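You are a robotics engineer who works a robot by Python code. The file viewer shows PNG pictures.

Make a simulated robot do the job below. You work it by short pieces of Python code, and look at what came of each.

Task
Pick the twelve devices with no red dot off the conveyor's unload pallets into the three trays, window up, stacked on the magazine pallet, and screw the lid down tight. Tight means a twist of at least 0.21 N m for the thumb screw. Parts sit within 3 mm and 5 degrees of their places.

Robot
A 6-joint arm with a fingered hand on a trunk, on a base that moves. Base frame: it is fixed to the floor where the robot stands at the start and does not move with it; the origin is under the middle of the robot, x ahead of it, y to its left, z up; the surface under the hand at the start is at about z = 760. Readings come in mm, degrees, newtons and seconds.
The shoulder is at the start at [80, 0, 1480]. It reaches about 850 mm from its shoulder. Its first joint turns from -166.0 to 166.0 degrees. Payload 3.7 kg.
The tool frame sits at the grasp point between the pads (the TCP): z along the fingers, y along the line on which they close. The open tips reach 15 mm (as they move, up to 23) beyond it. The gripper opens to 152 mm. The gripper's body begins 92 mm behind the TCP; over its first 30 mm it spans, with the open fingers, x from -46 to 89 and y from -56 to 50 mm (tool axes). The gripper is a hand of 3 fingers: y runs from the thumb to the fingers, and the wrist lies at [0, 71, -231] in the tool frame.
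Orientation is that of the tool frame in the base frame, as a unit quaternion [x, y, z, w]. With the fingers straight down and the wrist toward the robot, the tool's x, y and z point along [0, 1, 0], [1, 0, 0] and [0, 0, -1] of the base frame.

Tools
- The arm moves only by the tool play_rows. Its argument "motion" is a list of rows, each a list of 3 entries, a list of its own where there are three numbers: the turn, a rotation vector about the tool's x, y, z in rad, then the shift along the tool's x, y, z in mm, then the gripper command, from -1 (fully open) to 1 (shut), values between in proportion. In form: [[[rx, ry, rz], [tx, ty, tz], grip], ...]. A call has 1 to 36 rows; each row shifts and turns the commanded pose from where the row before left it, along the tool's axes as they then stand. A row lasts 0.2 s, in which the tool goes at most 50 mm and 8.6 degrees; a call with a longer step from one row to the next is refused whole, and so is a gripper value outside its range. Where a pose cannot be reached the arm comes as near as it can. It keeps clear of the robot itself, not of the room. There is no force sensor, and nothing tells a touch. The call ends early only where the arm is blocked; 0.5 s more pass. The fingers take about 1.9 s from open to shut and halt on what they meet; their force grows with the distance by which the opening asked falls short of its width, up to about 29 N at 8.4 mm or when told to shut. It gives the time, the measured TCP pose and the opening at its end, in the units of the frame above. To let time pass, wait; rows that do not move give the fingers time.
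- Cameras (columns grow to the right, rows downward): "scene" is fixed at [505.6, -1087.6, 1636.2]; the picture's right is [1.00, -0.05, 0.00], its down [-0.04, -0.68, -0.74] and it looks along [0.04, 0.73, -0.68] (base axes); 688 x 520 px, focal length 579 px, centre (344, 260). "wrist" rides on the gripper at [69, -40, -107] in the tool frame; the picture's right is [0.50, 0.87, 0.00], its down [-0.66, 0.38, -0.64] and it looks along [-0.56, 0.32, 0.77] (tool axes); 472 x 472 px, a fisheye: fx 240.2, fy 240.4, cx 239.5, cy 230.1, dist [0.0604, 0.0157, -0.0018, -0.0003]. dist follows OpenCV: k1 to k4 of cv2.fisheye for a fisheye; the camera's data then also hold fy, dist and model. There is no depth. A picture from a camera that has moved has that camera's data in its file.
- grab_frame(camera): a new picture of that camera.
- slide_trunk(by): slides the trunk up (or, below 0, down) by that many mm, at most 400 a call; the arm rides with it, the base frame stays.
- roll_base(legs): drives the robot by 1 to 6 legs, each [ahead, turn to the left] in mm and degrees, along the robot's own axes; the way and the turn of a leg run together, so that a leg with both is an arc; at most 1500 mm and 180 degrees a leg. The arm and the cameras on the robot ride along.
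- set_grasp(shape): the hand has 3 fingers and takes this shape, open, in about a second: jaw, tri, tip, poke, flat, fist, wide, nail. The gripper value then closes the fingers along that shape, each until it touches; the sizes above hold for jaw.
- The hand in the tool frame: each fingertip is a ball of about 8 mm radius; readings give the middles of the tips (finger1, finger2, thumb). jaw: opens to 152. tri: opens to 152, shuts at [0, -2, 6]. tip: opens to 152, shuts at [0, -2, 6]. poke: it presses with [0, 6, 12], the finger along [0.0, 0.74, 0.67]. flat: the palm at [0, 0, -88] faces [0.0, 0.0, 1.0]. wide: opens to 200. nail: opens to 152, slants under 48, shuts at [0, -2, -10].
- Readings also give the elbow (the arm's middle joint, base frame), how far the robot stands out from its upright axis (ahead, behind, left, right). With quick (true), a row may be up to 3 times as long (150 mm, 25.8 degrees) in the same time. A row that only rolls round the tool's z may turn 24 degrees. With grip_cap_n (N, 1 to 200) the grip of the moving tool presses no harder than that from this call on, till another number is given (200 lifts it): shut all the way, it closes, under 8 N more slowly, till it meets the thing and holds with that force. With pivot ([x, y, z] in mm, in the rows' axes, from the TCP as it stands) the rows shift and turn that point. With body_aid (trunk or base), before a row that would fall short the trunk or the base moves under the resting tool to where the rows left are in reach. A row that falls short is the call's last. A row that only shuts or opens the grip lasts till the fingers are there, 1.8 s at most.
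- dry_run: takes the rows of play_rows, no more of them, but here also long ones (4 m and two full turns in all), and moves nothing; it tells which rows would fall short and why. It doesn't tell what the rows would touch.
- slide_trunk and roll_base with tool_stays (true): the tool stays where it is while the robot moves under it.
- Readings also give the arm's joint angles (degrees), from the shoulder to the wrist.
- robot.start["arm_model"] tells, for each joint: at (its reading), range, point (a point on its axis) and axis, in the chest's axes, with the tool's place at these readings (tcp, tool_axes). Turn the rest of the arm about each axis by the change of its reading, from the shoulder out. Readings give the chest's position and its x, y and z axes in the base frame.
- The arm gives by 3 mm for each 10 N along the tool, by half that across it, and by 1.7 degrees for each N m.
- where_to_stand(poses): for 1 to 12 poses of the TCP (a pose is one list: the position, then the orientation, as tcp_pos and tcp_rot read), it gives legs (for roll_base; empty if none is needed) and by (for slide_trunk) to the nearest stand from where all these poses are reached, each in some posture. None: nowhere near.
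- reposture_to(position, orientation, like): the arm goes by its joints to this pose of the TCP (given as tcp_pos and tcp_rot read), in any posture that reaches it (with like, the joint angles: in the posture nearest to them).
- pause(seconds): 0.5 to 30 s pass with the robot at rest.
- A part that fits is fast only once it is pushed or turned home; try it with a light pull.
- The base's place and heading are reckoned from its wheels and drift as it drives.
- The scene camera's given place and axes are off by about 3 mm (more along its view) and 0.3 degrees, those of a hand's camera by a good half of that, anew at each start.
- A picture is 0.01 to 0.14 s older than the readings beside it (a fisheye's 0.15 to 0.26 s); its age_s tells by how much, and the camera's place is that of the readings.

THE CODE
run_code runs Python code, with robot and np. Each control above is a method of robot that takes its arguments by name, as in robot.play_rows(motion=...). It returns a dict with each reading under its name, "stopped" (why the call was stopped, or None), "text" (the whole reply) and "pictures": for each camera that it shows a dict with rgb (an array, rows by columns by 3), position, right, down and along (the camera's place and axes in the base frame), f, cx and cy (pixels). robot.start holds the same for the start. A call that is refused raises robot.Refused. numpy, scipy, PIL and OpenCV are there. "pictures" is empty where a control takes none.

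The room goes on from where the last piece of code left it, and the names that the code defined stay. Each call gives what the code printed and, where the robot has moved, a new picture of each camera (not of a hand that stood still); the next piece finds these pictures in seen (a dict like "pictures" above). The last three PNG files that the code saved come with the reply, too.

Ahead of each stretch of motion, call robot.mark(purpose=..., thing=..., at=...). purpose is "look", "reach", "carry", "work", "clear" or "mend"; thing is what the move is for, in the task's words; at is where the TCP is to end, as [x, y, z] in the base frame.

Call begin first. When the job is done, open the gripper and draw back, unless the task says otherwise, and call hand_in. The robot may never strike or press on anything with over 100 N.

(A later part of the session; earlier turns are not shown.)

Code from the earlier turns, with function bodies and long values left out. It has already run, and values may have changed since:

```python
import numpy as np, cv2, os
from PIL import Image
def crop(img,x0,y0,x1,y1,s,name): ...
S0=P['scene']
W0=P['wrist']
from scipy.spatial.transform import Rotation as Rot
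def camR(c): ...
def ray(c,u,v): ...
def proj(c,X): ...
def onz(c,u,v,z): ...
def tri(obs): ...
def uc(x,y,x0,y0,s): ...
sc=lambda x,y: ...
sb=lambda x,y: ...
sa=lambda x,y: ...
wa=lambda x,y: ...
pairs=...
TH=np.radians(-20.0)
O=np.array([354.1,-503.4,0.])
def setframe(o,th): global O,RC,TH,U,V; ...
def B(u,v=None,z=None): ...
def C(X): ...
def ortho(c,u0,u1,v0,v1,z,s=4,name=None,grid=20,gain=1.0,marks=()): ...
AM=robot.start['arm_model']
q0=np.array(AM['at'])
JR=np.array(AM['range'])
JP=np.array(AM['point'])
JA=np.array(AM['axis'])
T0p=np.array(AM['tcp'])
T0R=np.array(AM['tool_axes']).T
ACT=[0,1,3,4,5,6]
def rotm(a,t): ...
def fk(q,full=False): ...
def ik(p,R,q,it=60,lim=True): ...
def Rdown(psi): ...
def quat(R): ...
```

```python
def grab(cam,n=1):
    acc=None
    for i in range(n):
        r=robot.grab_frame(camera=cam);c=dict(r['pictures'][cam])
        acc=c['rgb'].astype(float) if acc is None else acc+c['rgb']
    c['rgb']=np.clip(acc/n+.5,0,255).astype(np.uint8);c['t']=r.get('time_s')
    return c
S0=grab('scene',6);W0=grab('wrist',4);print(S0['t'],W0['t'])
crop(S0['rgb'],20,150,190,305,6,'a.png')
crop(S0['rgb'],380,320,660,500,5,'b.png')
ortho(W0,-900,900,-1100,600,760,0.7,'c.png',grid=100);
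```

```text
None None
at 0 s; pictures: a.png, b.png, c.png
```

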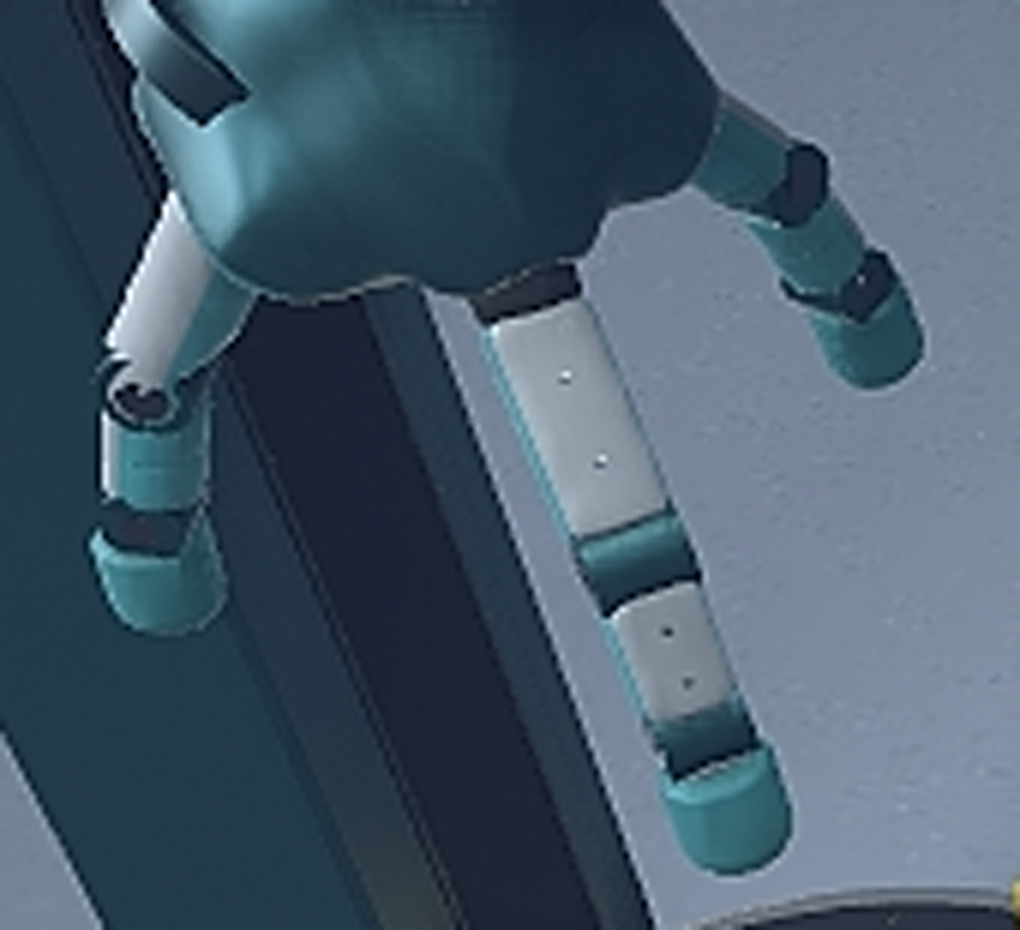

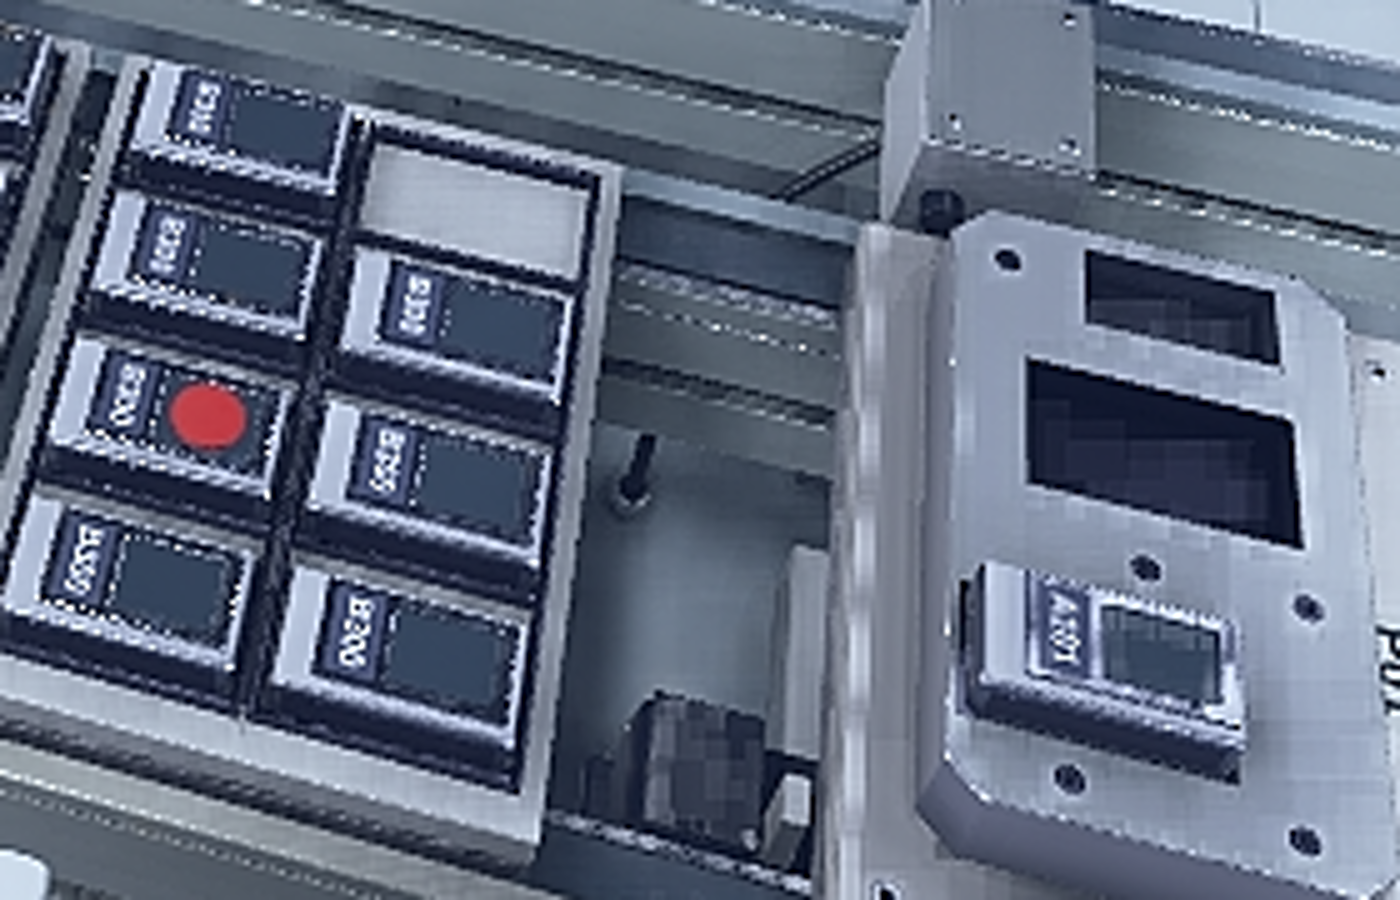

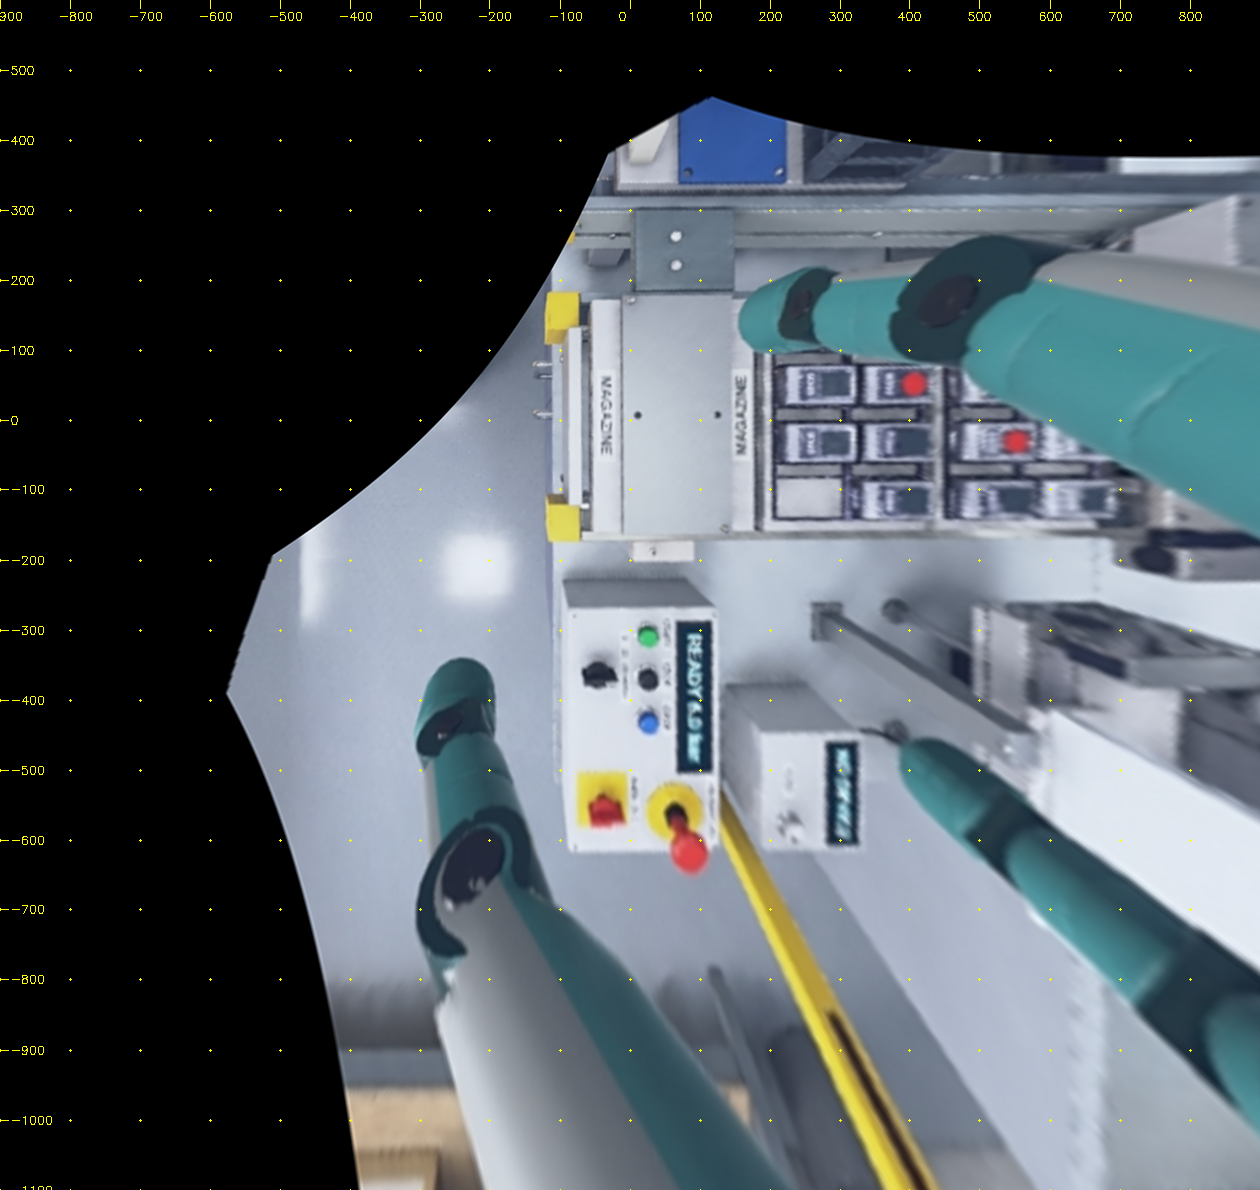

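```python
ortho(S0,110,250,210,480,977,4.5,'a.png',grid=10,gain=1.5)
ortho(S0,110,250,210,480,997,4.5,'b.png',grid=10,gain=1.5)
crop(S0['rgb'],245,155,315,255,12,'c.png')
```

```text
at 0 s; pictures: a.png, b.png, c.png
```

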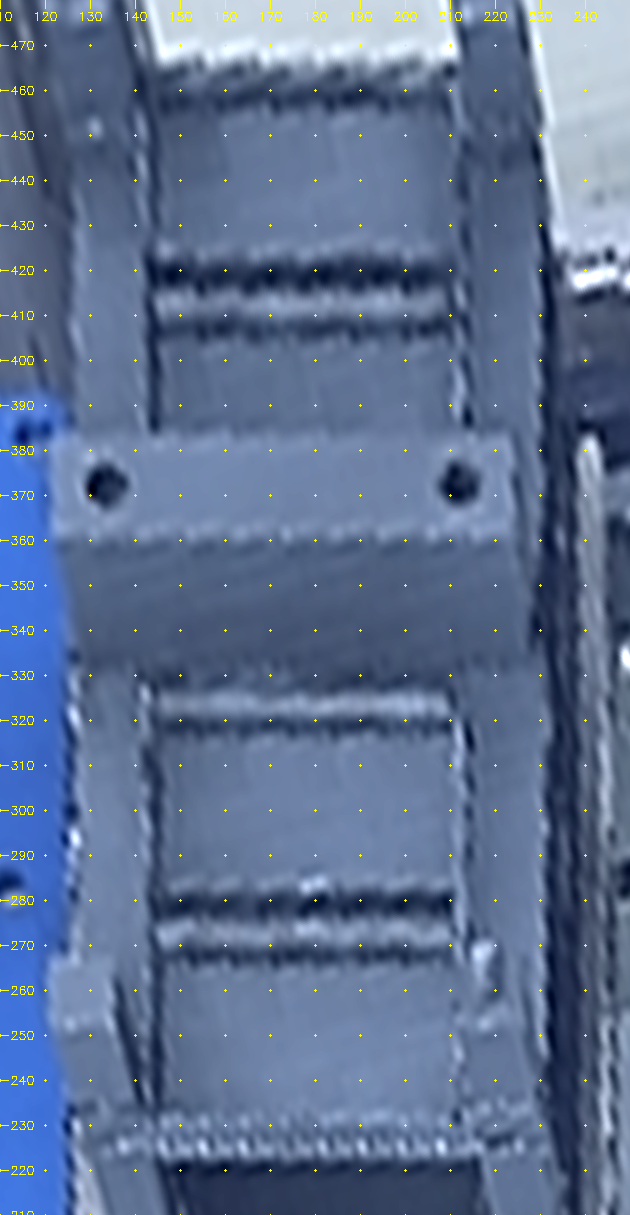

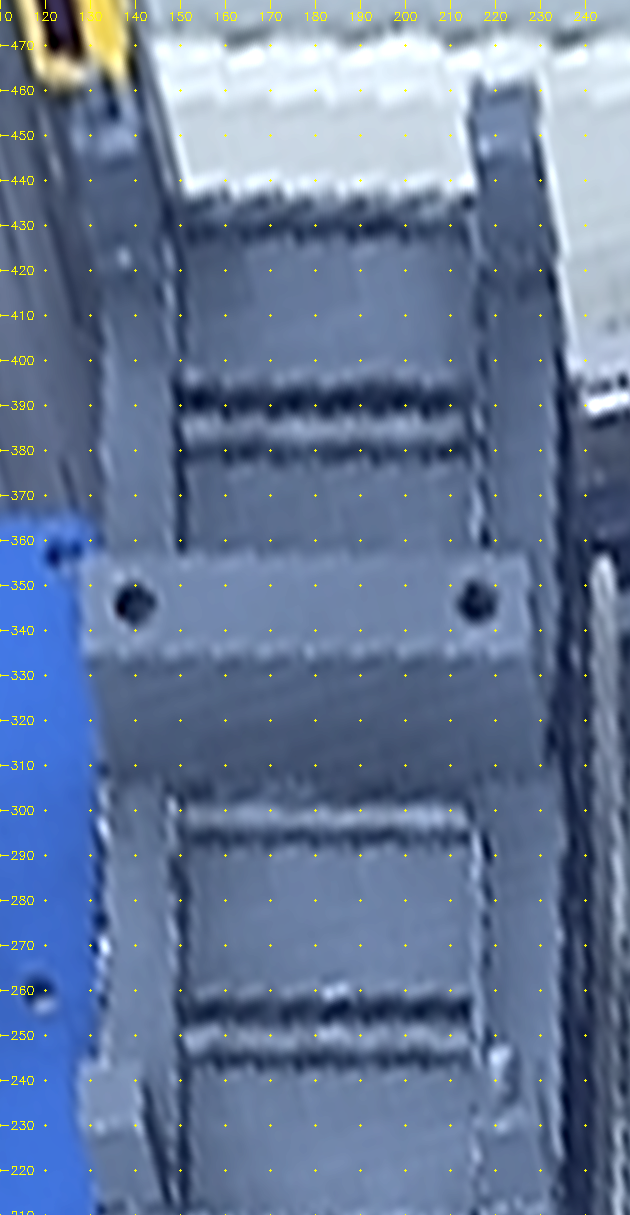

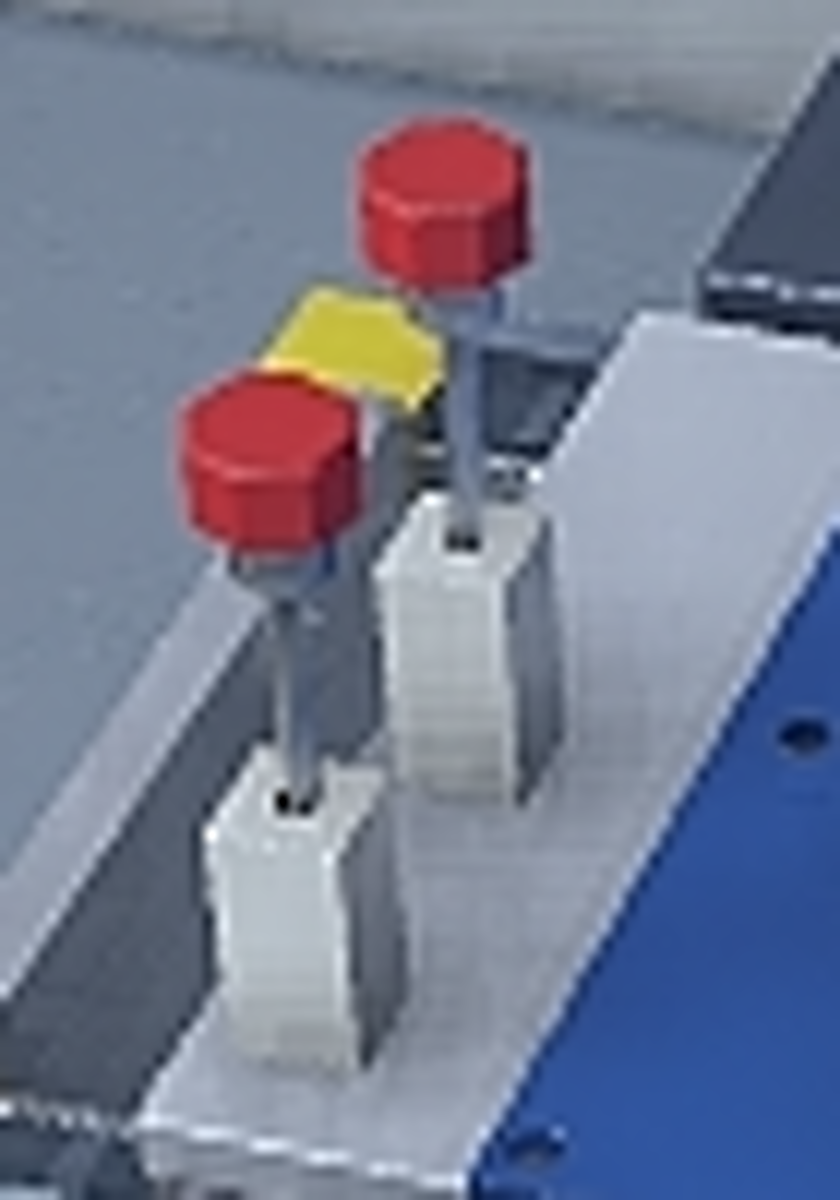

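```python
def chest_of(bu,bv,hd,zc):  # base at conv (bu,bv), heading hd deg from U
    a=TH+np.radians(hd);return B(bu,bv,zc),Rot.from_euler('z',a).as_matrix()
WR=(T0R.T@(JP[5]-T0p));print('wrist in tool',WR)
def ik_all(p,R):
    # analytic-ish: seeds
    w=p+R@WR;az=-np.degrees(np.arctan2(w[1],w[0]-80))
    out=[]
    for q5,q6 in((0,-60),(-90,-60),(90,-60),(150,30),(-150,30)):
        for q7 in(-120,0,120):
            q,e=ik(p,R,[az,50,0,50,q5,q6,q7],40)
            if e<0.5 and not any(np.abs(q-o).max()<3 for o in out):out.append(q)
    return out
def sol(pc,psi,st):
    cp,cR=chest_of(*st);return ik_all(cR.T@(B(*pc)-cp),cR.T@Rdown(psi))
import time;t=time.time()
st=(-372,0,0,1230)
for nm,pc in dict(mag=(0,0,950),magA=(0,96,990),magB=(0,-96,945),far=(372,-81,940),far2=(372,27,940),near=(135,81,940),tray=(178,344,990),tray3=(178,344,940),lid=(56,344,940),screw=(-30,255,1030)).items():
    for psi in(90,150,210,270):
        print(nm,psi,[np.round(q[ACT]).astype(int).tolist() for q in sol(pc,psi,st)])
print(time.time()-t)
```

```text
wrist in tool [  -0.05   70.73 -230.52]
mag 90 []
mag 150 []
mag 210 []
mag 270 []
magA 90 []
magA 150 []
magA 210 []
magA 270 []
magB 90 []
magB 150 []
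magB 210 []
magB 270 []
far 90 []
far 150 [[4, 79, 13, -19, -56, -149]]
far 210 []
far 270 []
far2 90 []
far2 150 []
far2 210 [[1, 82, 6, 24, -54, 141], [1, 75, 21, 22, -62, 145]]
far2 270 []
near 90 []
near 150 []
near 210 [[-7, 32, 119, 16, -112, 168]]
near 270 []
tray 90 []
tray 150 [[-43, 63, 61, -40, -105, -124]]
tray 210 []
tray 270 [[-30, 60, 67, 35, -102, 135]]
tray3 90 []
tray3 150 [[-43, 58, 59, -39, -101, -120]]
tray3 210 []
tray3 270 [[-30, 56, 65, 34, -97, 132]]
lid 90 []
lid 150 []
lid 210 [[-47, 38, 106, -11, -104, -170]]
lid 270 [[-38, 40, 100, 32, -109, 148]]
screw 90 []
screw 150 []
screw 210 []
screw 270 []
9.361205339431763
at 0 s; pictures: none, as the robot has not moved
```

```python
im=cv2.resize(S0['rgb'][270:500,30:260],None,fx=5,fy=5,interpolation=cv2.INTER_CUBIC)
im=np.clip(im*1.4,0,255).astype(np.uint8)
a=np.linspace(0,2*np.pi,200)
for r_,z_,col in((268,0,(255,0,0)),(268,150,(0,255,0)),(268,220,(255,255,0))):
    p=(proj(S0,np.c_[-0.9+r_*np.cos(a),1.4+r_*np.sin(a),0*a+z_])-[30,270]+.5)*5
    for x,y in p: cv2.circle(im,(int(x),int(y)),1,col,-1)
Image.fromarray(im).save('a.png')
ortho(W0,-250,50,-600,300,760,1.5,'b.png',grid=50);
print(C(W0['position']))
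```

```text
[-139.24  -15.67 1279.8 ]
at 0 s; pictures: a.png, b.png
```

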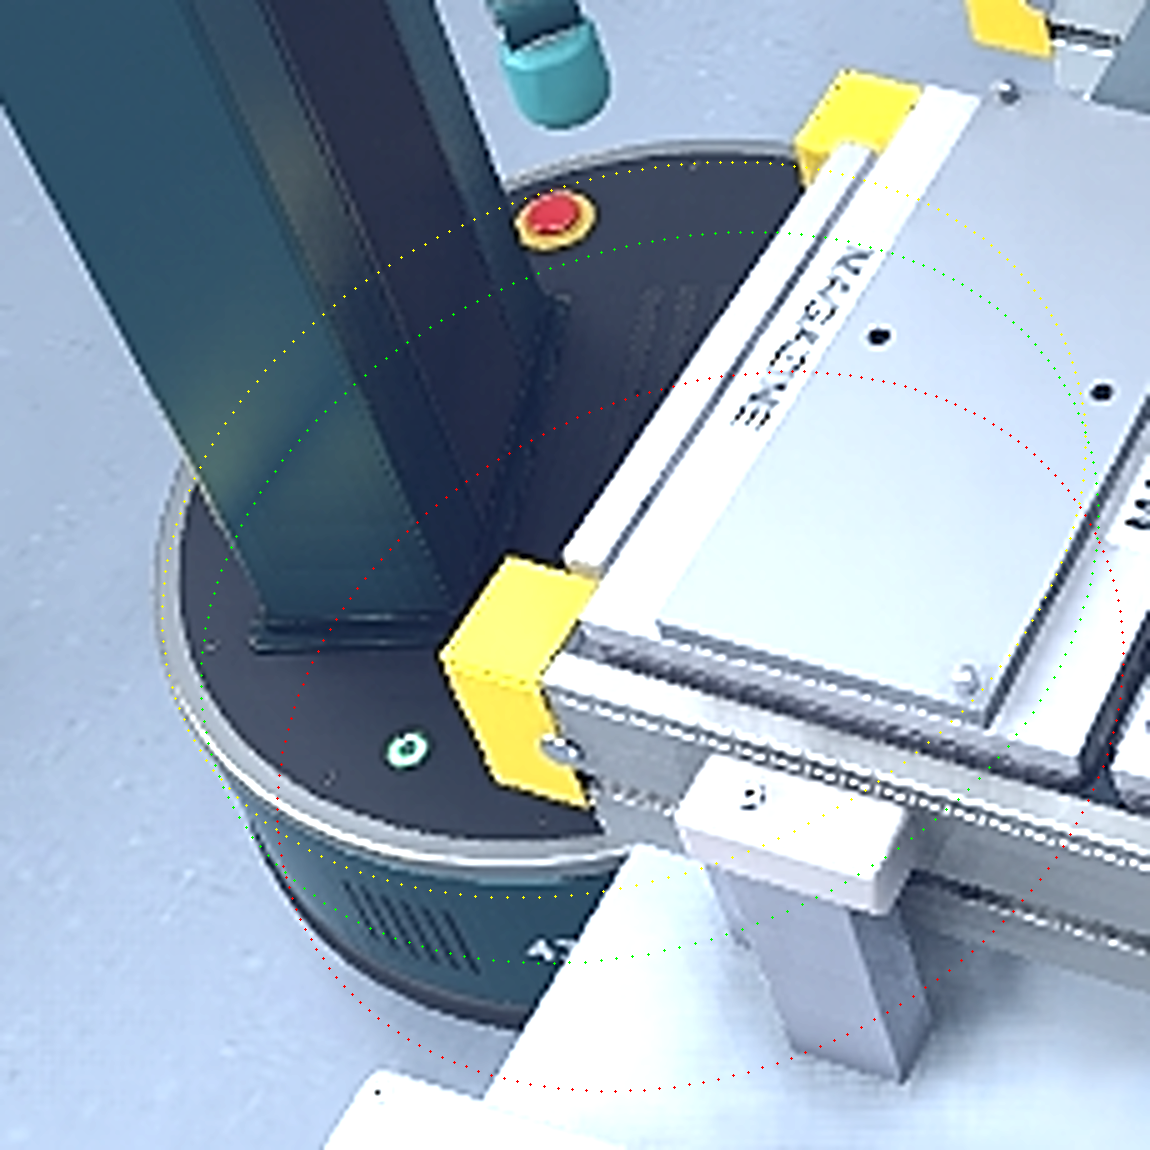

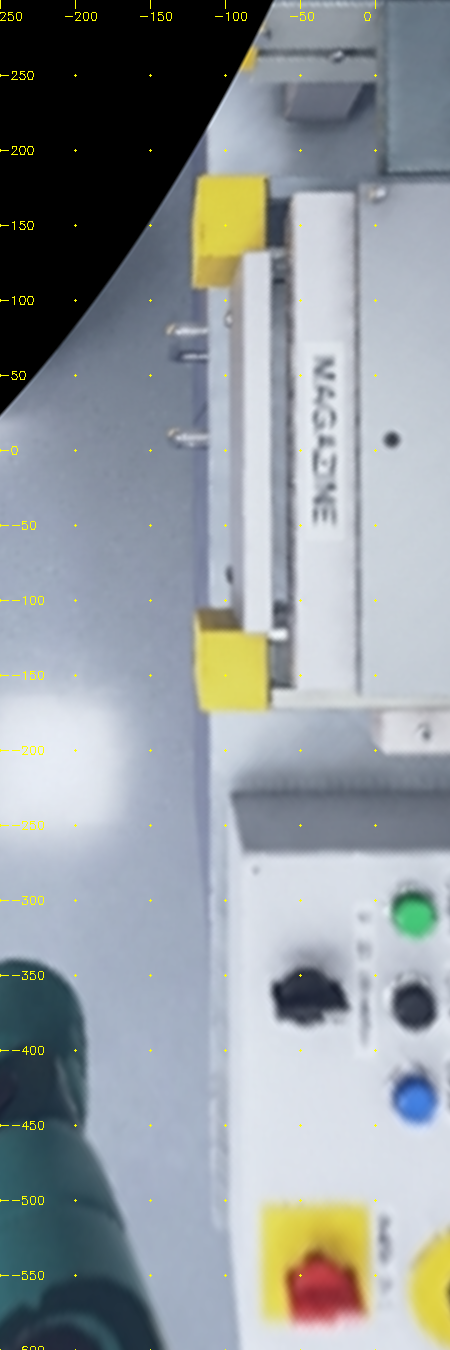

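```python
PZ,RZ=fk(np.zeros(7))
def ika(p,R):
    w=p+R@WR;dx,dy=w[0]-80,w[1]-0.2;r=np.hypot(dx,dy);az=np.arctan2(dy,dx);h=-(w[2]-0.1)
    L1,L2=343.1,264.07;d=np.hypot(r,h);cb=(d*d-L1*L1-L2*L2)/(2*L1*L2)
    if abs(cb)>1:return None,d
    b=np.arccos(cb);a1=np.arctan2(r,h)-np.arctan2(L2*np.sin(b),L1+L2*np.cos(b))
    q2=np.degrees(a1)-5.858;q4=np.degrees(b)+5.858+7.625
    R3=Rot.from_euler('z',az).as_matrix()@Rot.from_euler('y',-np.radians(q2+q4)).as_matrix()
    M=R3.T@R@RZ.T
    a,bb,c=Rot.from_matrix(M).as_euler('ZYZ',degrees=True)
    return np.array([-np.degrees(az),q2,0,q4,-a,-bb,-c]),d
print(ika(T0p,T0R),q0)
def qof(pc,psi,st):
    cp,cR=chest_of(*st);R=Rdown(psi) if np.isscalar(psi) else psi
    return ika(cR.T@(B(*pc)-cp),cR.T@R)
def margin(q):
    if q is None:return -99
    return min(np.min((q-JR[:,0])[ACT]),np.min((JR[:,1]-q)[ACT]))
ST={}
def upd(r):
    ST['r']=r;ST['p']=np.array(r['tcp_pos'],float);ST['R']=Rot.from_quat(r['tcp_rot']).as_matrix()
    ST['cp']=np.array(r['chest position'],float);ST['cR']=np.array(r['chest axes'],float).T
upd(robot.start);ST['g']=-1.0
def psi_of(R):
    y=RC.T@R[:,1];return np.degrees(np.arctan2(y[1],y[0]))%360
def tilt_of(R):
    z=RC.T@R[:,2];return np.degrees(z[:2])
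def show(r=None):
    r=r or ST['r']
    print('t',r['time_s'],'stop',r['stopped'],'tcpC',C(ST['p']),'psi %.2f'%psi_of(ST['R']),'tilt',tilt_of(ST['R']),'gap',r['finger_gap'],'chestz',ST['cp'][2])
    print('  tips',r['fingertips'],'q',r['joint angles'],'elbowC',C(r['elbow']))
def g_of(gap): return float(np.clip(1-2*gap/152.,-1,1))
from scipy.spatial.transform import Slerp
def plan(wps,vmax=45,wmax=8.2,acc=18,blend=25,p0=None,R0=None,g0=None,vend=None):
    """wps: list of (pos conv, psi or R, grip or None). Corner-rounded path with eased speed -> list of (p base,R,g)"""
    p0=ST['p'] if p0 is None else p0;R0=ST['R'] if R0 is None else R0;g0=ST['g'] if g0 is None else g0
    Ps=[np.array(p0)];Rs=[R0];Gs=[g0]
    for p,ps,g in wps:
        Ps.append(B(*p));Rs.append(Rdown(ps) if np.isscalar(ps) else ps);Gs.append(Gs[-1] if g is None else g)
    Ps=np.array(Ps);n=len(Ps)
    L=[max(np.linalg.norm(Ps[i+1]-Ps[i]),np.degrees(Rot.from_matrix(Rs[i].T@Rs[i+1]).magnitude())*vmax/wmax,1e-3) for i in range(n-1)]
    S=np.r_[0,np.cumsum(L)];sl=Slerp(S,Rot.from_matrix(Rs))
    def lin(s):return np.array([np.interp(s,S,Ps[:,k]) for k in range(3)])
    def pos(s):
        for i in range(1,n-1):
            b=min(blend,L[i-1]/2,L[i]/2)
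            if abs(s-S[i])<b:
                t=(s-S[i]+b)/(2*b);return (1-t)**2*lin(S[i]-b)+2*t*(1-t)*Ps[i]+t*t*lin(S[i]+b)
        return lin(s)
    N=1;ve=acc if vend is None else vend
    while True:
        v=np.minimum(vmax,np.minimum(acc*(np.arange(N)+1),ve+acc*(N-1-np.arange(N))))
        if v.sum()>=S[-1]:break
        N+=1
    ss=np.minimum(np.cumsum(v)*S[-1]/v.sum(),S[-1])
    return [(pos(s),sl(s).as_matrix(),float(np.interp(s,S,Gs))) for s in ss]
def rows_of(path,p0=None,R0=None):
    p=ST['p'] if p0 is None else p0;R=ST['R'] if R0 is None else R0;rows=[]
    for pn,Rn,g in path:
        rows.append([[float(x) for x in Rot.from_matrix(R.T@Rn).as_rotvec()],[float(x) for x in R.T@(pn-p)],float(g)]);p,R=pn,Rn
    return rows
def check(path,verbose=False,dz=0):
    m=[]
    for p,R,g in path:
        q,d=ika(ST['cR'].T@(p-ST['cp']-[0,0,dz]),ST['cR'].T@R);m.append(margin(q))
        if verbose:print(C(p),round(psi_of(R)),None if q is None else np.round(q[ACT]),round(d))
    return np.round(m).astype(int).tolist()
def play(path,**kw):
    rows=rows_of(path);r=robot.play_rows(motion=rows,**kw);upd(r);ST['g']=path[-1][2];ST['want']=path[-1]
    show(r);print('  err',RC.T@(ST['p']-path[-1][0]))
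    if r['stopped']:print(r['text'])
    return r
def mark(purpose,thing,pc): robot.mark(purpose=purpose,thing=thing,at=[float(x) for x in B(*pc)])
path=plan([((-190,70,1090),75,g_of(110))])
print(check(path,True))
print(robot.dry_run(motion=rows_of(path))['text'])
```

```text
(array([  65.17,   67.61,    0.  ,   34.67,  -40.2 , -115.21,  -78.68]), np.float64(596.9984576674439)) [  65.18   67.64    0.     34.58  -40.18 -115.17  -78.64]
[ -84.62  -58.01 1167.95] 23 [  65.   63.   44.  -42. -117.  -84.] 586
[ -96.66  -43.38 1159.04] 29 [  65.   56.   58.  -45. -119.  -94.] 562
[-111.72  -25.09 1147.9 ] 36 [  64.   48.   72.  -46. -118. -104.] 532
[-126.77   -6.8  1136.77] 44 [  64.   42.   82.  -46. -117. -112.] 502
[-141.83   11.48 1125.63] 51 [  63.   36.   92.  -45. -115. -119.] 473
[-156.88   29.77 1114.5 ] 59 [  63.   30.  100.  -43. -113. -126.] 445
[-171.93   48.06 1103.36] 66 [  63.   25.  107.  -41. -111. -132.] 418
[-183.98   62.69 1094.45] 72 [  63.   20.  113.  -38. -109. -136.] 398
[-190.   70. 1090.] 75 [  63.   18.  115.  -36. -108. -138.] 388
[-2, -4, -3, -2, 0, 2, 4, 6, 7]
would fall short: row 1, 2, 3, 4, 5, 6, 7, 8 (row 1: joint 5 at its end (1 is at the shoulder); short by 10.0 mm and 3.0 degrees; another posture of the arm reaches the last pose; with body_aid the robot looks for a place from which the rows are in reach)
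fingertips at the last pose, as now bent (base frame): [[164.0, -296.0, 1083.0], [283.0, -380.0, 1084.0], [151.0, -442.0, 1084.0]]
at 0 s; pictures: scene, wrist
```

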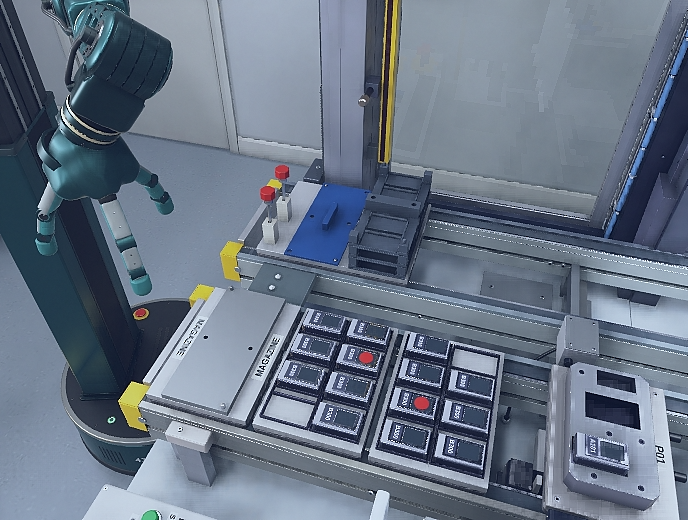

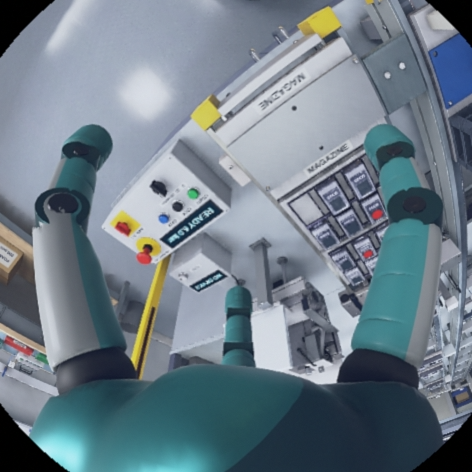

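```python
path=plan([((-88,-52,1135),42,None),((-190,80,1090),78,g_of(110))],blend=60)
print(check(path))
d=robot.dry_run(motion=rows_of(path))['text'];print(d)
if 'would fall short' not in d:
    mark('reach','trays (tuck the arm for the drive to the conveyor end)',(-190,80,1090))
    play(path)
    W1=grab('wrist',3)
    crop(W1['rgb'],0,0,472,472,2.5,'a.png')
```

```text
[1, 2, 4, 5, 5, 5, 6, 7, 7]
every row is in reach
fingertips at the last pose, as now bent (base frame): [[163.0, -289.0, 1084.0], [287.0, -366.0, 1084.0], [158.0, -435.0, 1084.0]]
t 2.3 stop None tcpC [-190.36   80.34 1091.1 ] psi 78.20 tilt [ 0.15 -0.45] gap 113.9 chestz 1479.5
  tips [[54.9, 32.0, 5.9], [-55.5, 32.0, 5.9], [-0.4, -65.1, 5.9]] q [61.9, 16.5, 0.0, 118.1, -35.9, -107.5, -139.5] elbowC [-334.14  291.18 1162.5 ]
  err [-0.36  0.34  1.1 ]
at 2 s; pictures: scene, wrist, a.png
```

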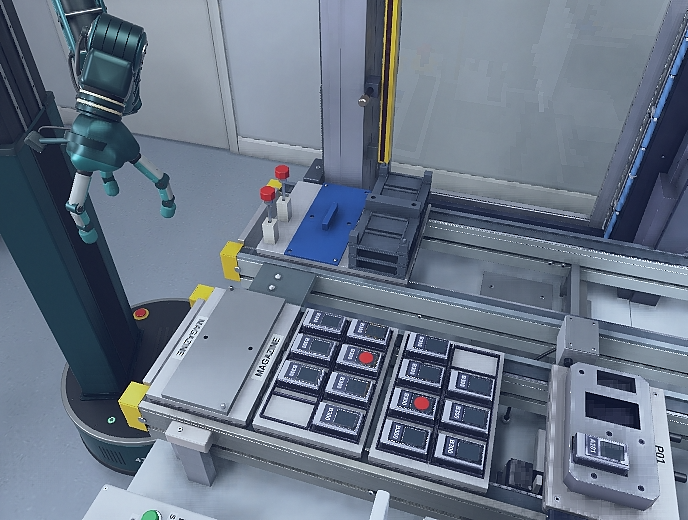

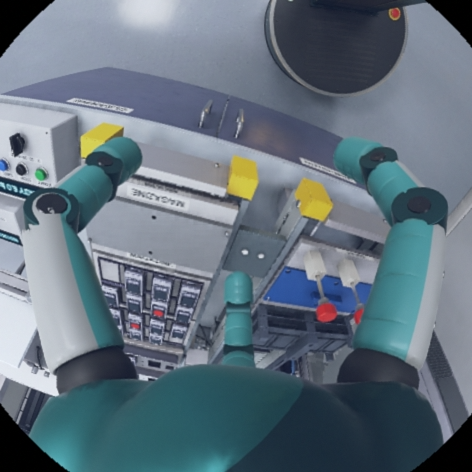

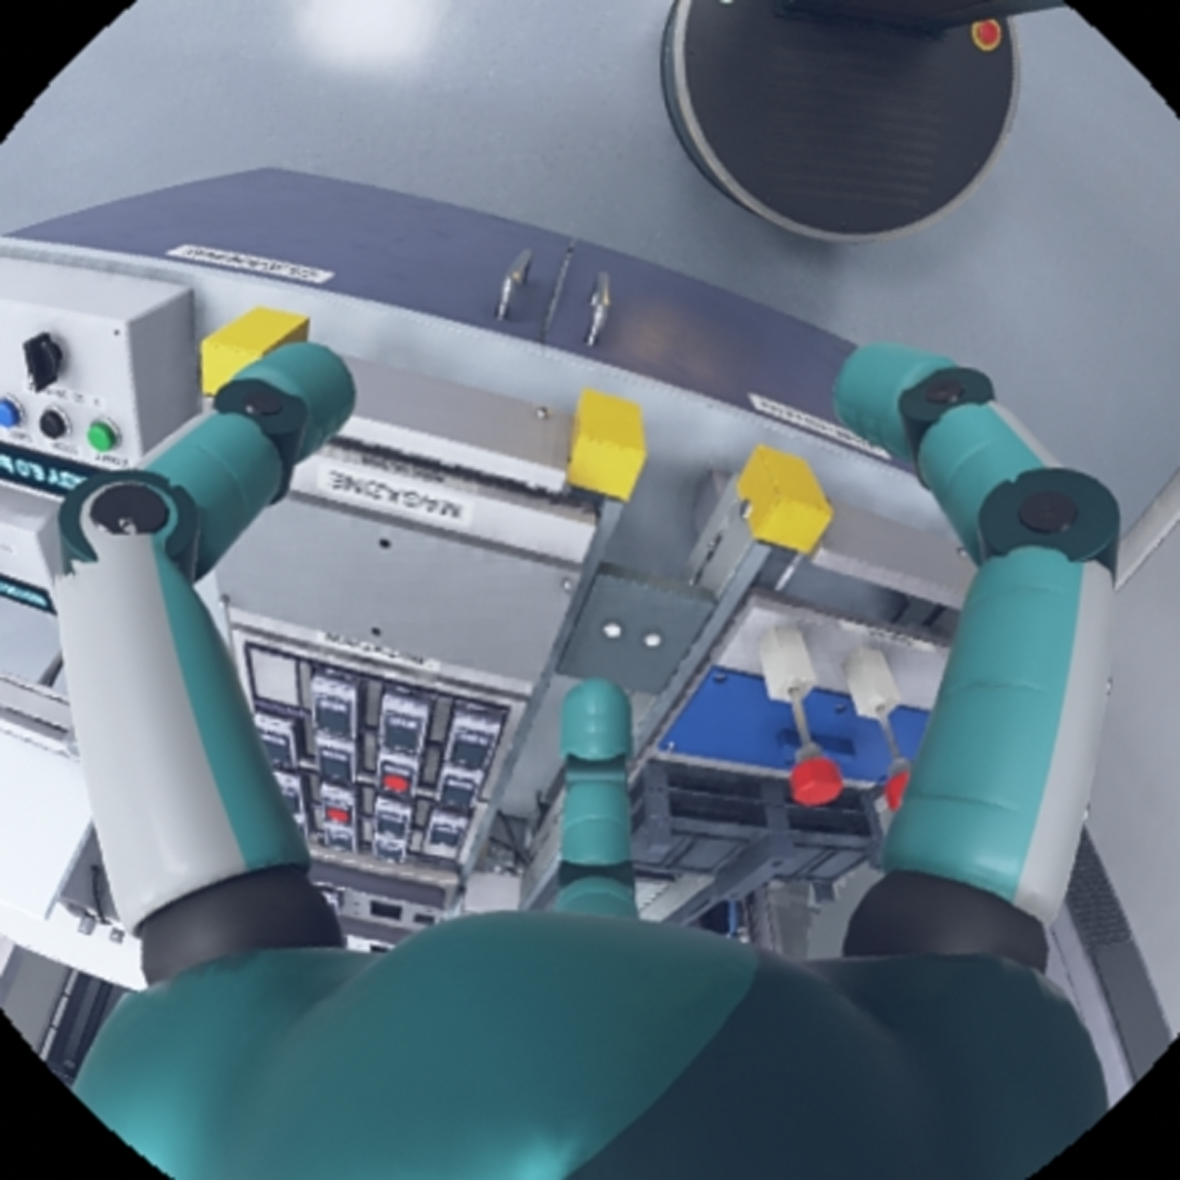

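```python
w1=lambda x,y:uc(x,y,0,0,2.5)
print(C(W1['position']))
for z in(0,50,100,200):
    print(z,[C(onz(W1,*w1(*p),z)) for p in[(272,168),(420,196),(572,237),(720,288),(850,345)]], 'W0 line u',-139.24+(139.24-121)*(1279.8-z)/519.8)
print('table edge',[C(onz(W1,*w1(*p),760)) for p in[(100,252),(400,305),(545,343),(750,412)]])
for z in(400,500,600,700):print(z,[C(onz(W1,*w1(*p),z)) for p in[(510,280),(527,252),(604,300),(604,273)]])
print('base rim',[np.hypot(*(onz(W1,*w1(*p),245)[:2]-[-0.9,1.4])) for p in[(672,60),(720,175),(850,240),(960,200),(1020,70)]])
for k,a,b in(('holeL',pairs['holeL'][0],w1(385,543)),('holeR',pairs['holeR'][0],w1(377,631)),('bolt1',pairs['bolt1'][0],w1(653,639)),('red1',pairs['red1'][0],w1(396,784)),('red2',pairs['red2'][0],w1(337,815)),('knob1',uc(270,422,245,155,12),w1(819,785))):
    X,e=tri([(S0,*a),(W1,*b)]);print(k,C(X),e)
```

```text
[-264.85   55.78 1198.1 ]
0 [array([ -73.97, -553.83,   -0.  ]), array([ -77.45, -247.05,    0.  ]), array([-77.95,  51.22,   0.  ]), array([-78.39, 353.7 ,   0.  ]), array([-73.85, 660.9 ,   0.  ])] W0 line u -94.33128126202385
50 [array([ -81.93, -528.39,   50.  ]), array([ -85.27, -234.42,   50.  ]), array([-85.75,  51.41,  50.  ]), array([-86.17, 341.27,  50.  ]), array([-81.83, 635.65,  50.  ])] W0 line u -96.08580223162753
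100 [array([ -89.9 , -502.95,  100.  ]), array([ -93.09, -221.78,  100.  ]), array([-93.55,  51.6 , 100.  ]), array([-93.95, 328.84, 100.  ]), array([-89.8, 610.4, 100. ])] W0 line u -97.84032320123123
200 [array([-105.83, -452.07,  200.  ]), array([-108.73, -196.5 ,  200.  ]), array([-109.15,   51.98,  200.  ]), array([-109.51,  303.97,  200.  ]), array([-105.74,  559.89,  200.  ])] W0 line u -101.34936514043861
table edge [array([-109.67, -322.58,  760.  ]), array([-114.88,  -54.36,  760.  ]), array([-115.53,   57.91,  760.  ]), array([-114.07,  227.41,  760.  ])]
400 [array([-63.48,  -7.83, 400.  ]), array([-105.25,    3.71,  400.  ]), array([-74.06, 116.92, 400.  ]), array([-108.34,  105.56,  400.  ])]
500 [array([-88.71,   0.14, 500.  ]), array([-125.25,   10.23,  500.  ]), array([-97.97, 109.26, 500.  ]), array([-127.95,   99.32,  500.  ])]
600 [array([-113.94,    8.11,  600.  ]), array([-145.25,   16.76,  600.  ]), array([-121.87,  101.6 ,  600.  ]), array([-147.56,   93.08,  600.  ])]
700 [array([-139.18,   16.08,  700.  ]), array([-165.24,   23.28,  700.  ]), array([-145.78,   93.94,  700.  ]), array([-167.17,   86.85,  700.  ])]
base rim [np.float64(268.04852495473483), np.float64(262.2664843151396), np.float64(259.0783679878769), np.float64(258.55448284868606), np.float64(264.2447845952262)]
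holeL [-36.66  -1.03 933.37] [0.2 0.2]
holeR [ 38.84  -0.74 933.17] [0.06 0.06]
bolt1 [  8.9  181.7  909.34] [0.13 0.13]
red1 [216.18  26.29 944.08] [0.79 0.79]
red2 [310.53 -28.03 943.9 ] [0.12 0.12]
knob1 [ -30.64  258.52 1036.38] [0.79 0.79]
at 2 s; pictures: none, as the robot has not moved
```

```python
T=dict(tray1=(178,344,988),tray3=(178,344,938),lid=(56,344,938),screw=(-30,258,1030),screwup=(-30,258,1100),magbar=(0,0,948),magbar3=(0,0,1020),pA=(0,96,950),pB=(0,-96,950),pB3=(0,-96,1030),d1=(135,81,938),d2=(135,-27,938),d3=(207,-81,938),d4=(301,-81,938),d5=(301,81,938),d6=(373,-81,938),d7=(373,27,938))
for vs in(-20,0,15):
    print('vs',vs)
    for nm,pc in T.items():
        s=''
        for zc in(1480,1420,1380,1300,1180):
            q,d=qof(pc,150,(-374,vs,0,zc))
            s+=('   d=%4.0f        '%d) if q is None else ' %4.0f %4.0f %4.0f |'%(q[3],q[5],q[6])
        print('%8s'%nm,s)
```

```text
vs -20
   tray1    d= 630           d= 607           37  -84 -105 |   49  -95 -115 |   52 -106 -123 |
   tray3    d= 652           d= 626           d= 611           43  -89 -109 |   53 -102 -120 |
     lid    46  -82  -91 |   63  -93 -100 |   70  -99 -105 |   80 -110 -115 |   86 -122 -128 |
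   screw   103 -110 -112 |  111 -119 -121 |  114 -124 -128 |  118 -132 -143 |  117 -139 -166 |
 screwup   112 -120 -123 |  116 -127 -134 |  118 -131 -141 |  119 -137 -157 |  112 -140 -176 |
  magbar   116  -77 -137 |  127  -89 -144 |  133  -98 -148 |  143 -116 -158 |  149 -142  177 |
 magbar3   129  -92 -145 |  138 -105 -152 |  142 -114 -157 |  148 -133 -171 |  147 -151  155 |
      pA   110  -87 -121 |  120  -98 -129 |  126 -105 -135 |  136 -120 -148 |  141 -138 -175 |
      pB   117  -69 -159 |  128  -83 -163 |  134  -92 -165 |  144 -113 -170 |  150 -144  178 |
     pB3   131  -87 -164 |  139 -102 -167 |  144 -113 -170 |  149 -134 -177 |  147 -158  162 |
      d1    83  -73 -128 |   94  -84 -134 |  100  -91 -138 |  109 -104 -146 |  114 -122 -158 |
      d2    89  -68 -143 |  100  -79 -148 |  106  -87 -151 |  114 -102 -157 |  120 -122 -166 |
      d3    69  -58 -148 |   81  -71 -153 |   87  -78 -155 |   96  -92 -160 |  101 -109 -165 |
      d4    d= 619           41  -53 -145 |   51  -62 -149 |   64  -76 -154 |   71  -92 -159 |
      d5    d= 633           22  -52 -120 |   41  -64 -129 |   56  -79 -137 |   64  -94 -145 |
      d6    d= 682           d= 656           d= 642           d= 620           19  -64 -150 |
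      d7    d= 686           d= 661           d= 647           d= 625           d= 611        
vs 0
   tray1    d= 617           37  -80 -104 |   47  -87 -110 |   57  -98 -118 |   59 -108 -127 |
   tray3    d= 640           d= 613           34  -78 -102 |   52  -92 -113 |   60 -105 -124 |
     lid    54  -84  -94 |   69  -94 -103 |   76 -100 -108 |   85 -111 -118 |   91 -123 -132 |
   screw   107 -110 -114 |  115 -119 -124 |  118 -124 -131 |  122 -133 -147 |  121 -139 -171 |
 screwup   116 -120 -125 |  120 -128 -136 |  122 -132 -145 |  123 -137 -161 |  116 -140  179 |
  magbar   117  -75 -142 |  127  -87 -147 |  134  -96 -151 |  144 -115 -161 |  150 -143  176 |
 magbar3   129  -90 -148 |  138 -104 -155 |  143 -113 -159 |  149 -133 -173 |  148 -152  154 |
      pA   112  -85 -124 |  122  -96 -132 |  128 -104 -137 |  138 -120 -150 |  143 -139 -178 |
      pB   116  -68 -164 |  127  -82 -167 |  133  -91 -168 |  143 -112 -172 |  149 -143  179 |
     pB3   130  -87 -168 |  139 -102 -170 |  143 -112 -172 |  148 -133 -178 |  146 -158  167 |
      d1    85  -73 -130 |   96  -83 -137 |  102  -90 -140 |  110 -104 -148 |  116 -122 -160 |
      d2    89  -67 -146 |  100  -79 -151 |  106  -86 -154 |  115 -101 -159 |  120 -121 -167 |
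      d3    68  -57 -151 |   80  -70 -155 |   87  -77 -158 |   95  -91 -161 |  101 -109 -166 |
      d4    d= 620           39  -52 -147 |   51  -61 -151 |   63  -76 -156 |   70  -91 -161 |
      d5    d= 629           29  -55 -125 |   44  -65 -132 |   58  -79 -140 |   66  -94 -147 |
      d6    d= 683           d= 658           d= 643           d= 622           d= 608        
      d7    d= 684           d= 659           d= 645           d= 623           d= 609        
vs 15
   tray1    d= 608           45  -82 -108 |   53  -89 -113 |   62  -99 -121 |   64 -110 -130 |
   tray3    d= 631           26  -70  -98 |   42  -81 -106 |   57  -93 -116 |   64 -106 -126 |
     lid    60  -85  -96 |   73  -95 -105 |   80 -101 -110 |   89 -111 -120 |   94 -124 -134 |
   screw   110 -110 -116 |  117 -119 -125 |  121 -124 -133 |  125 -133 -149 |  124 -139 -175 |
 screwup   118 -120 -127 |  123 -128 -138 |  125 -132 -147 |  126 -138 -165 |  118 -140  175 |
  magbar   117  -73 -145 |  128  -86 -150 |  134  -95 -154 |  144 -115 -162 |  151 -143  176 |
 magbar3   130  -89 -151 |  139 -103 -157 |  143 -113 -161 |  150 -133 -173 |  148 -154  155 |
      pA   113  -83 -127 |  124  -95 -134 |  130 -103 -139 |  139 -119 -151 |  145 -140 -179 |
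      pB   116  -68 -168 |  126  -81 -170 |  132  -91 -171 |  142 -111 -174 |  148 -142  179 |
     pB3   129  -86 -170 |  138 -101 -172 |  142 -111 -174 |  148 -133 -178 |  145 -157  170 |
      d1    86  -72 -132 |   97  -83 -138 |  103  -90 -142 |  111 -104 -149 |  117 -122 -161 |
      d2    89  -66 -149 |  100  -78 -153 |  106  -86 -156 |  115 -101 -161 |  120 -121 -168 |
      d3    67  -57 -153 |   80  -69 -157 |   86  -76 -159 |   95  -90 -163 |  100 -108 -167 |
      d4    d= 621           38  -51 -149 |   50  -60 -153 |   63  -75 -157 |   69  -91 -162 |
      d5    d= 626           33  -55 -128 |   46  -65 -134 |   60  -79 -141 |   67  -94 -148 |
      d6    d= 684           d= 659           d= 645           d= 623           d= 609        
      d7    d= 683           d= 658           d= 643           d= 622           d= 608
at 2 s; pictures: none, as the robot has not moved
```

```python
b0=C([-0.9,1.4,0]);print(b0)
for hd in(20,0,-20,-40,-60,-73.5):
    q,d=qof(C(ST['p']),ST['R'],(b0[0],b0[1],hd,1479.5));print(hd,q,margin(q))
mark('reach','trays (drive to the stand at the conveyor end)',(-49,220,1091))
r=robot.roll_base(legs=[[0,-93.6]],tool_stays=True);upd(r);show(r);print(r['text'])
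```

```text
[-506.24  352.94    0.  ]
20 [  61.97   16.65    0.    117.85  -35.86 -107.42 -139.53] 7.581222022685267
0 [  38.93   13.69    0.    122.56  -37.8  -110.1  -138.83] 4.901709436653775
-20 [  14.41   11.96    0.    125.22  -40.38 -112.77 -136.88] 2.2289195777926665
-40 [ -10.75   11.82    0.    125.42  -43.02 -115.16 -134.06] -0.15631952342509692
-60 [ -35.44   13.32    0.    123.13  -45.05 -116.81 -130.88] -1.8117623376762708
-73.5 [ -51.35   15.1     0.    120.34  -45.82 -117.3  -128.75] -2.299515520697426
t 10.9 stop None tcpC [-180.01   91.66 1090.4 ] psi 80.34 tilt [-0.08 -0.35] gap 109.7 chestz 1479.5
  tips [[54.9, 32.0, 5.9], [-55.5, 32.0, 5.9], [0.4, -62.5, 5.8]] q [-4.8, 11.6, 0.0, 125.5, -42.4, -114.8, -134.7] elbowC [-345.65  261.98 1153.7 ]
time_s: 10.9
tcp_pos: [216.3, -355.7, 1090.4]
tcp_rot: [0.256, 0.967, -0.003, -0.001]
finger_gap: 109.7
shape: jaw
fingertips: [[54.9, 32.0, 5.9], [-55.5, 32.0, 5.9], [0.4, -62.5, 5.8]]
joint angles: [-4.8, 11.6, 0.0, 125.5, -42.4, -114.8, -134.7]
elbow: [118.9, -139.0, 1153.7]
trunk travel left (down, up): [-840.0, 0.0]
robot x, y, heading: [-1.9, -3.3, -53.2]
stands out: [473.0, 268.0, 304.0, 304.0]
chest position: [1.2, 1.1, 1479.5]
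chest axes: [[0.6004, -0.7997, 0.0], [0.7997, 0.6004, 0.0], [0.0, 0.0, 1.0]]
cut short: leg 1
at 11 s; pictures: scene, wrist
```

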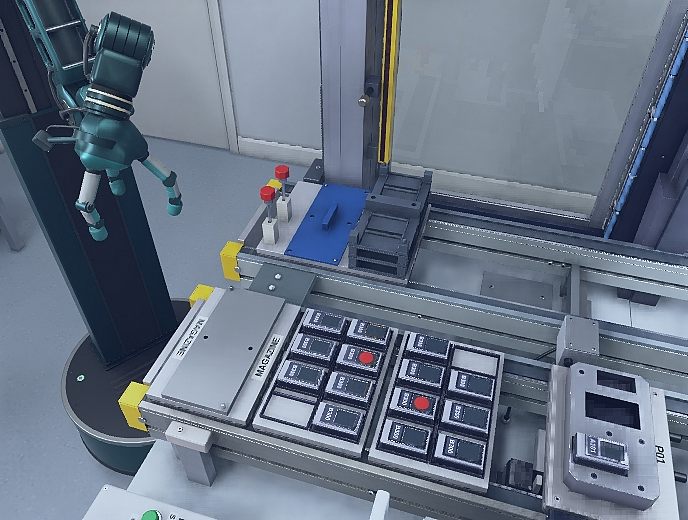

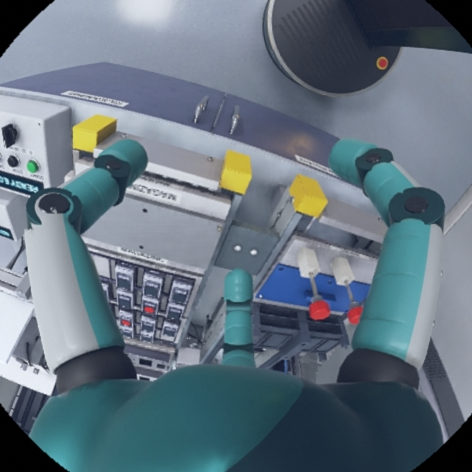

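```python
b=C(ST['cp']);hd=np.degrees(np.arctan2(ST['cR'][1,0],ST['cR'][0,0])-TH);print(b,hd)
dv=np.array([-400,-3])-b[:2];a=np.degrees(np.arctan2(dv[1],dv[0]));L=np.linalg.norm(dv);print(a,L)
mark('reach','trays (drive to the stand at the conveyor end)',(15,-44,1090))
r=robot.roll_base(legs=[[0,float(a-hd)],[float(L),0],[0,float(-a)]]);upd(r);show(r);print(r['text'])
print(C(ST['cp']))
W2=grab('wrist',3)
crop(W2['rgb'],0,0,472,472,2.5,'a.png')
ortho(W2,-100,300,-150,150,931.4,3,'b.png');
```

```text
[-504.17  353.38 1479.5 ] -33.101454466786755
-73.70665809099809 371.287712650343
t 18.4 stop None tcpC [  16.96  -62.68 1089.9 ] psi 111.03 tilt [ 0.12 -0.32] gap 109.7 chestz 1478.8
  tips [[54.9, 32.0, 5.9], [-55.5, 32.0, 5.9], [0.4, -62.5, 5.8]] q [-4.8, 11.6, 0.0, 125.5, -42.4, -114.7, -134.7] elbowC [-216.86   -4.44 1151.5 ]
time_s: 18.4
tcp_pos: [348.6, -568.1, 1089.9]
tcp_rot: [-0.009, 1.0, -0.003, 0.0]
finger_gap: 109.7
shape: jaw
fingertips: [[54.9, 32.0, 5.9], [-55.5, 32.0, 5.9], [0.4, -62.5, 5.8]]
joint angles: [-4.8, 11.6, 0.0, 125.5, -42.4, -114.7, -134.7]
elbow: [148.8, -433.4, 1151.5]
trunk travel left (down, up): [-840.0, 0.0]
robot x, y, heading: [-18.0, -374.3, -22.2]
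stands out: [473.0, 268.0, 304.0, 304.0]
chest position: [-20.6, -372.6, 1478.8]
chest axes: [[0.9255, -0.3787, 0.0], [0.3787, 0.9255, 0.0002], [-0.0001, -0.0002, 1.0]]
[-396.84   -5.24 1478.8 ]
at 18 s; pictures: scene, wrist, a.png, b.png
```

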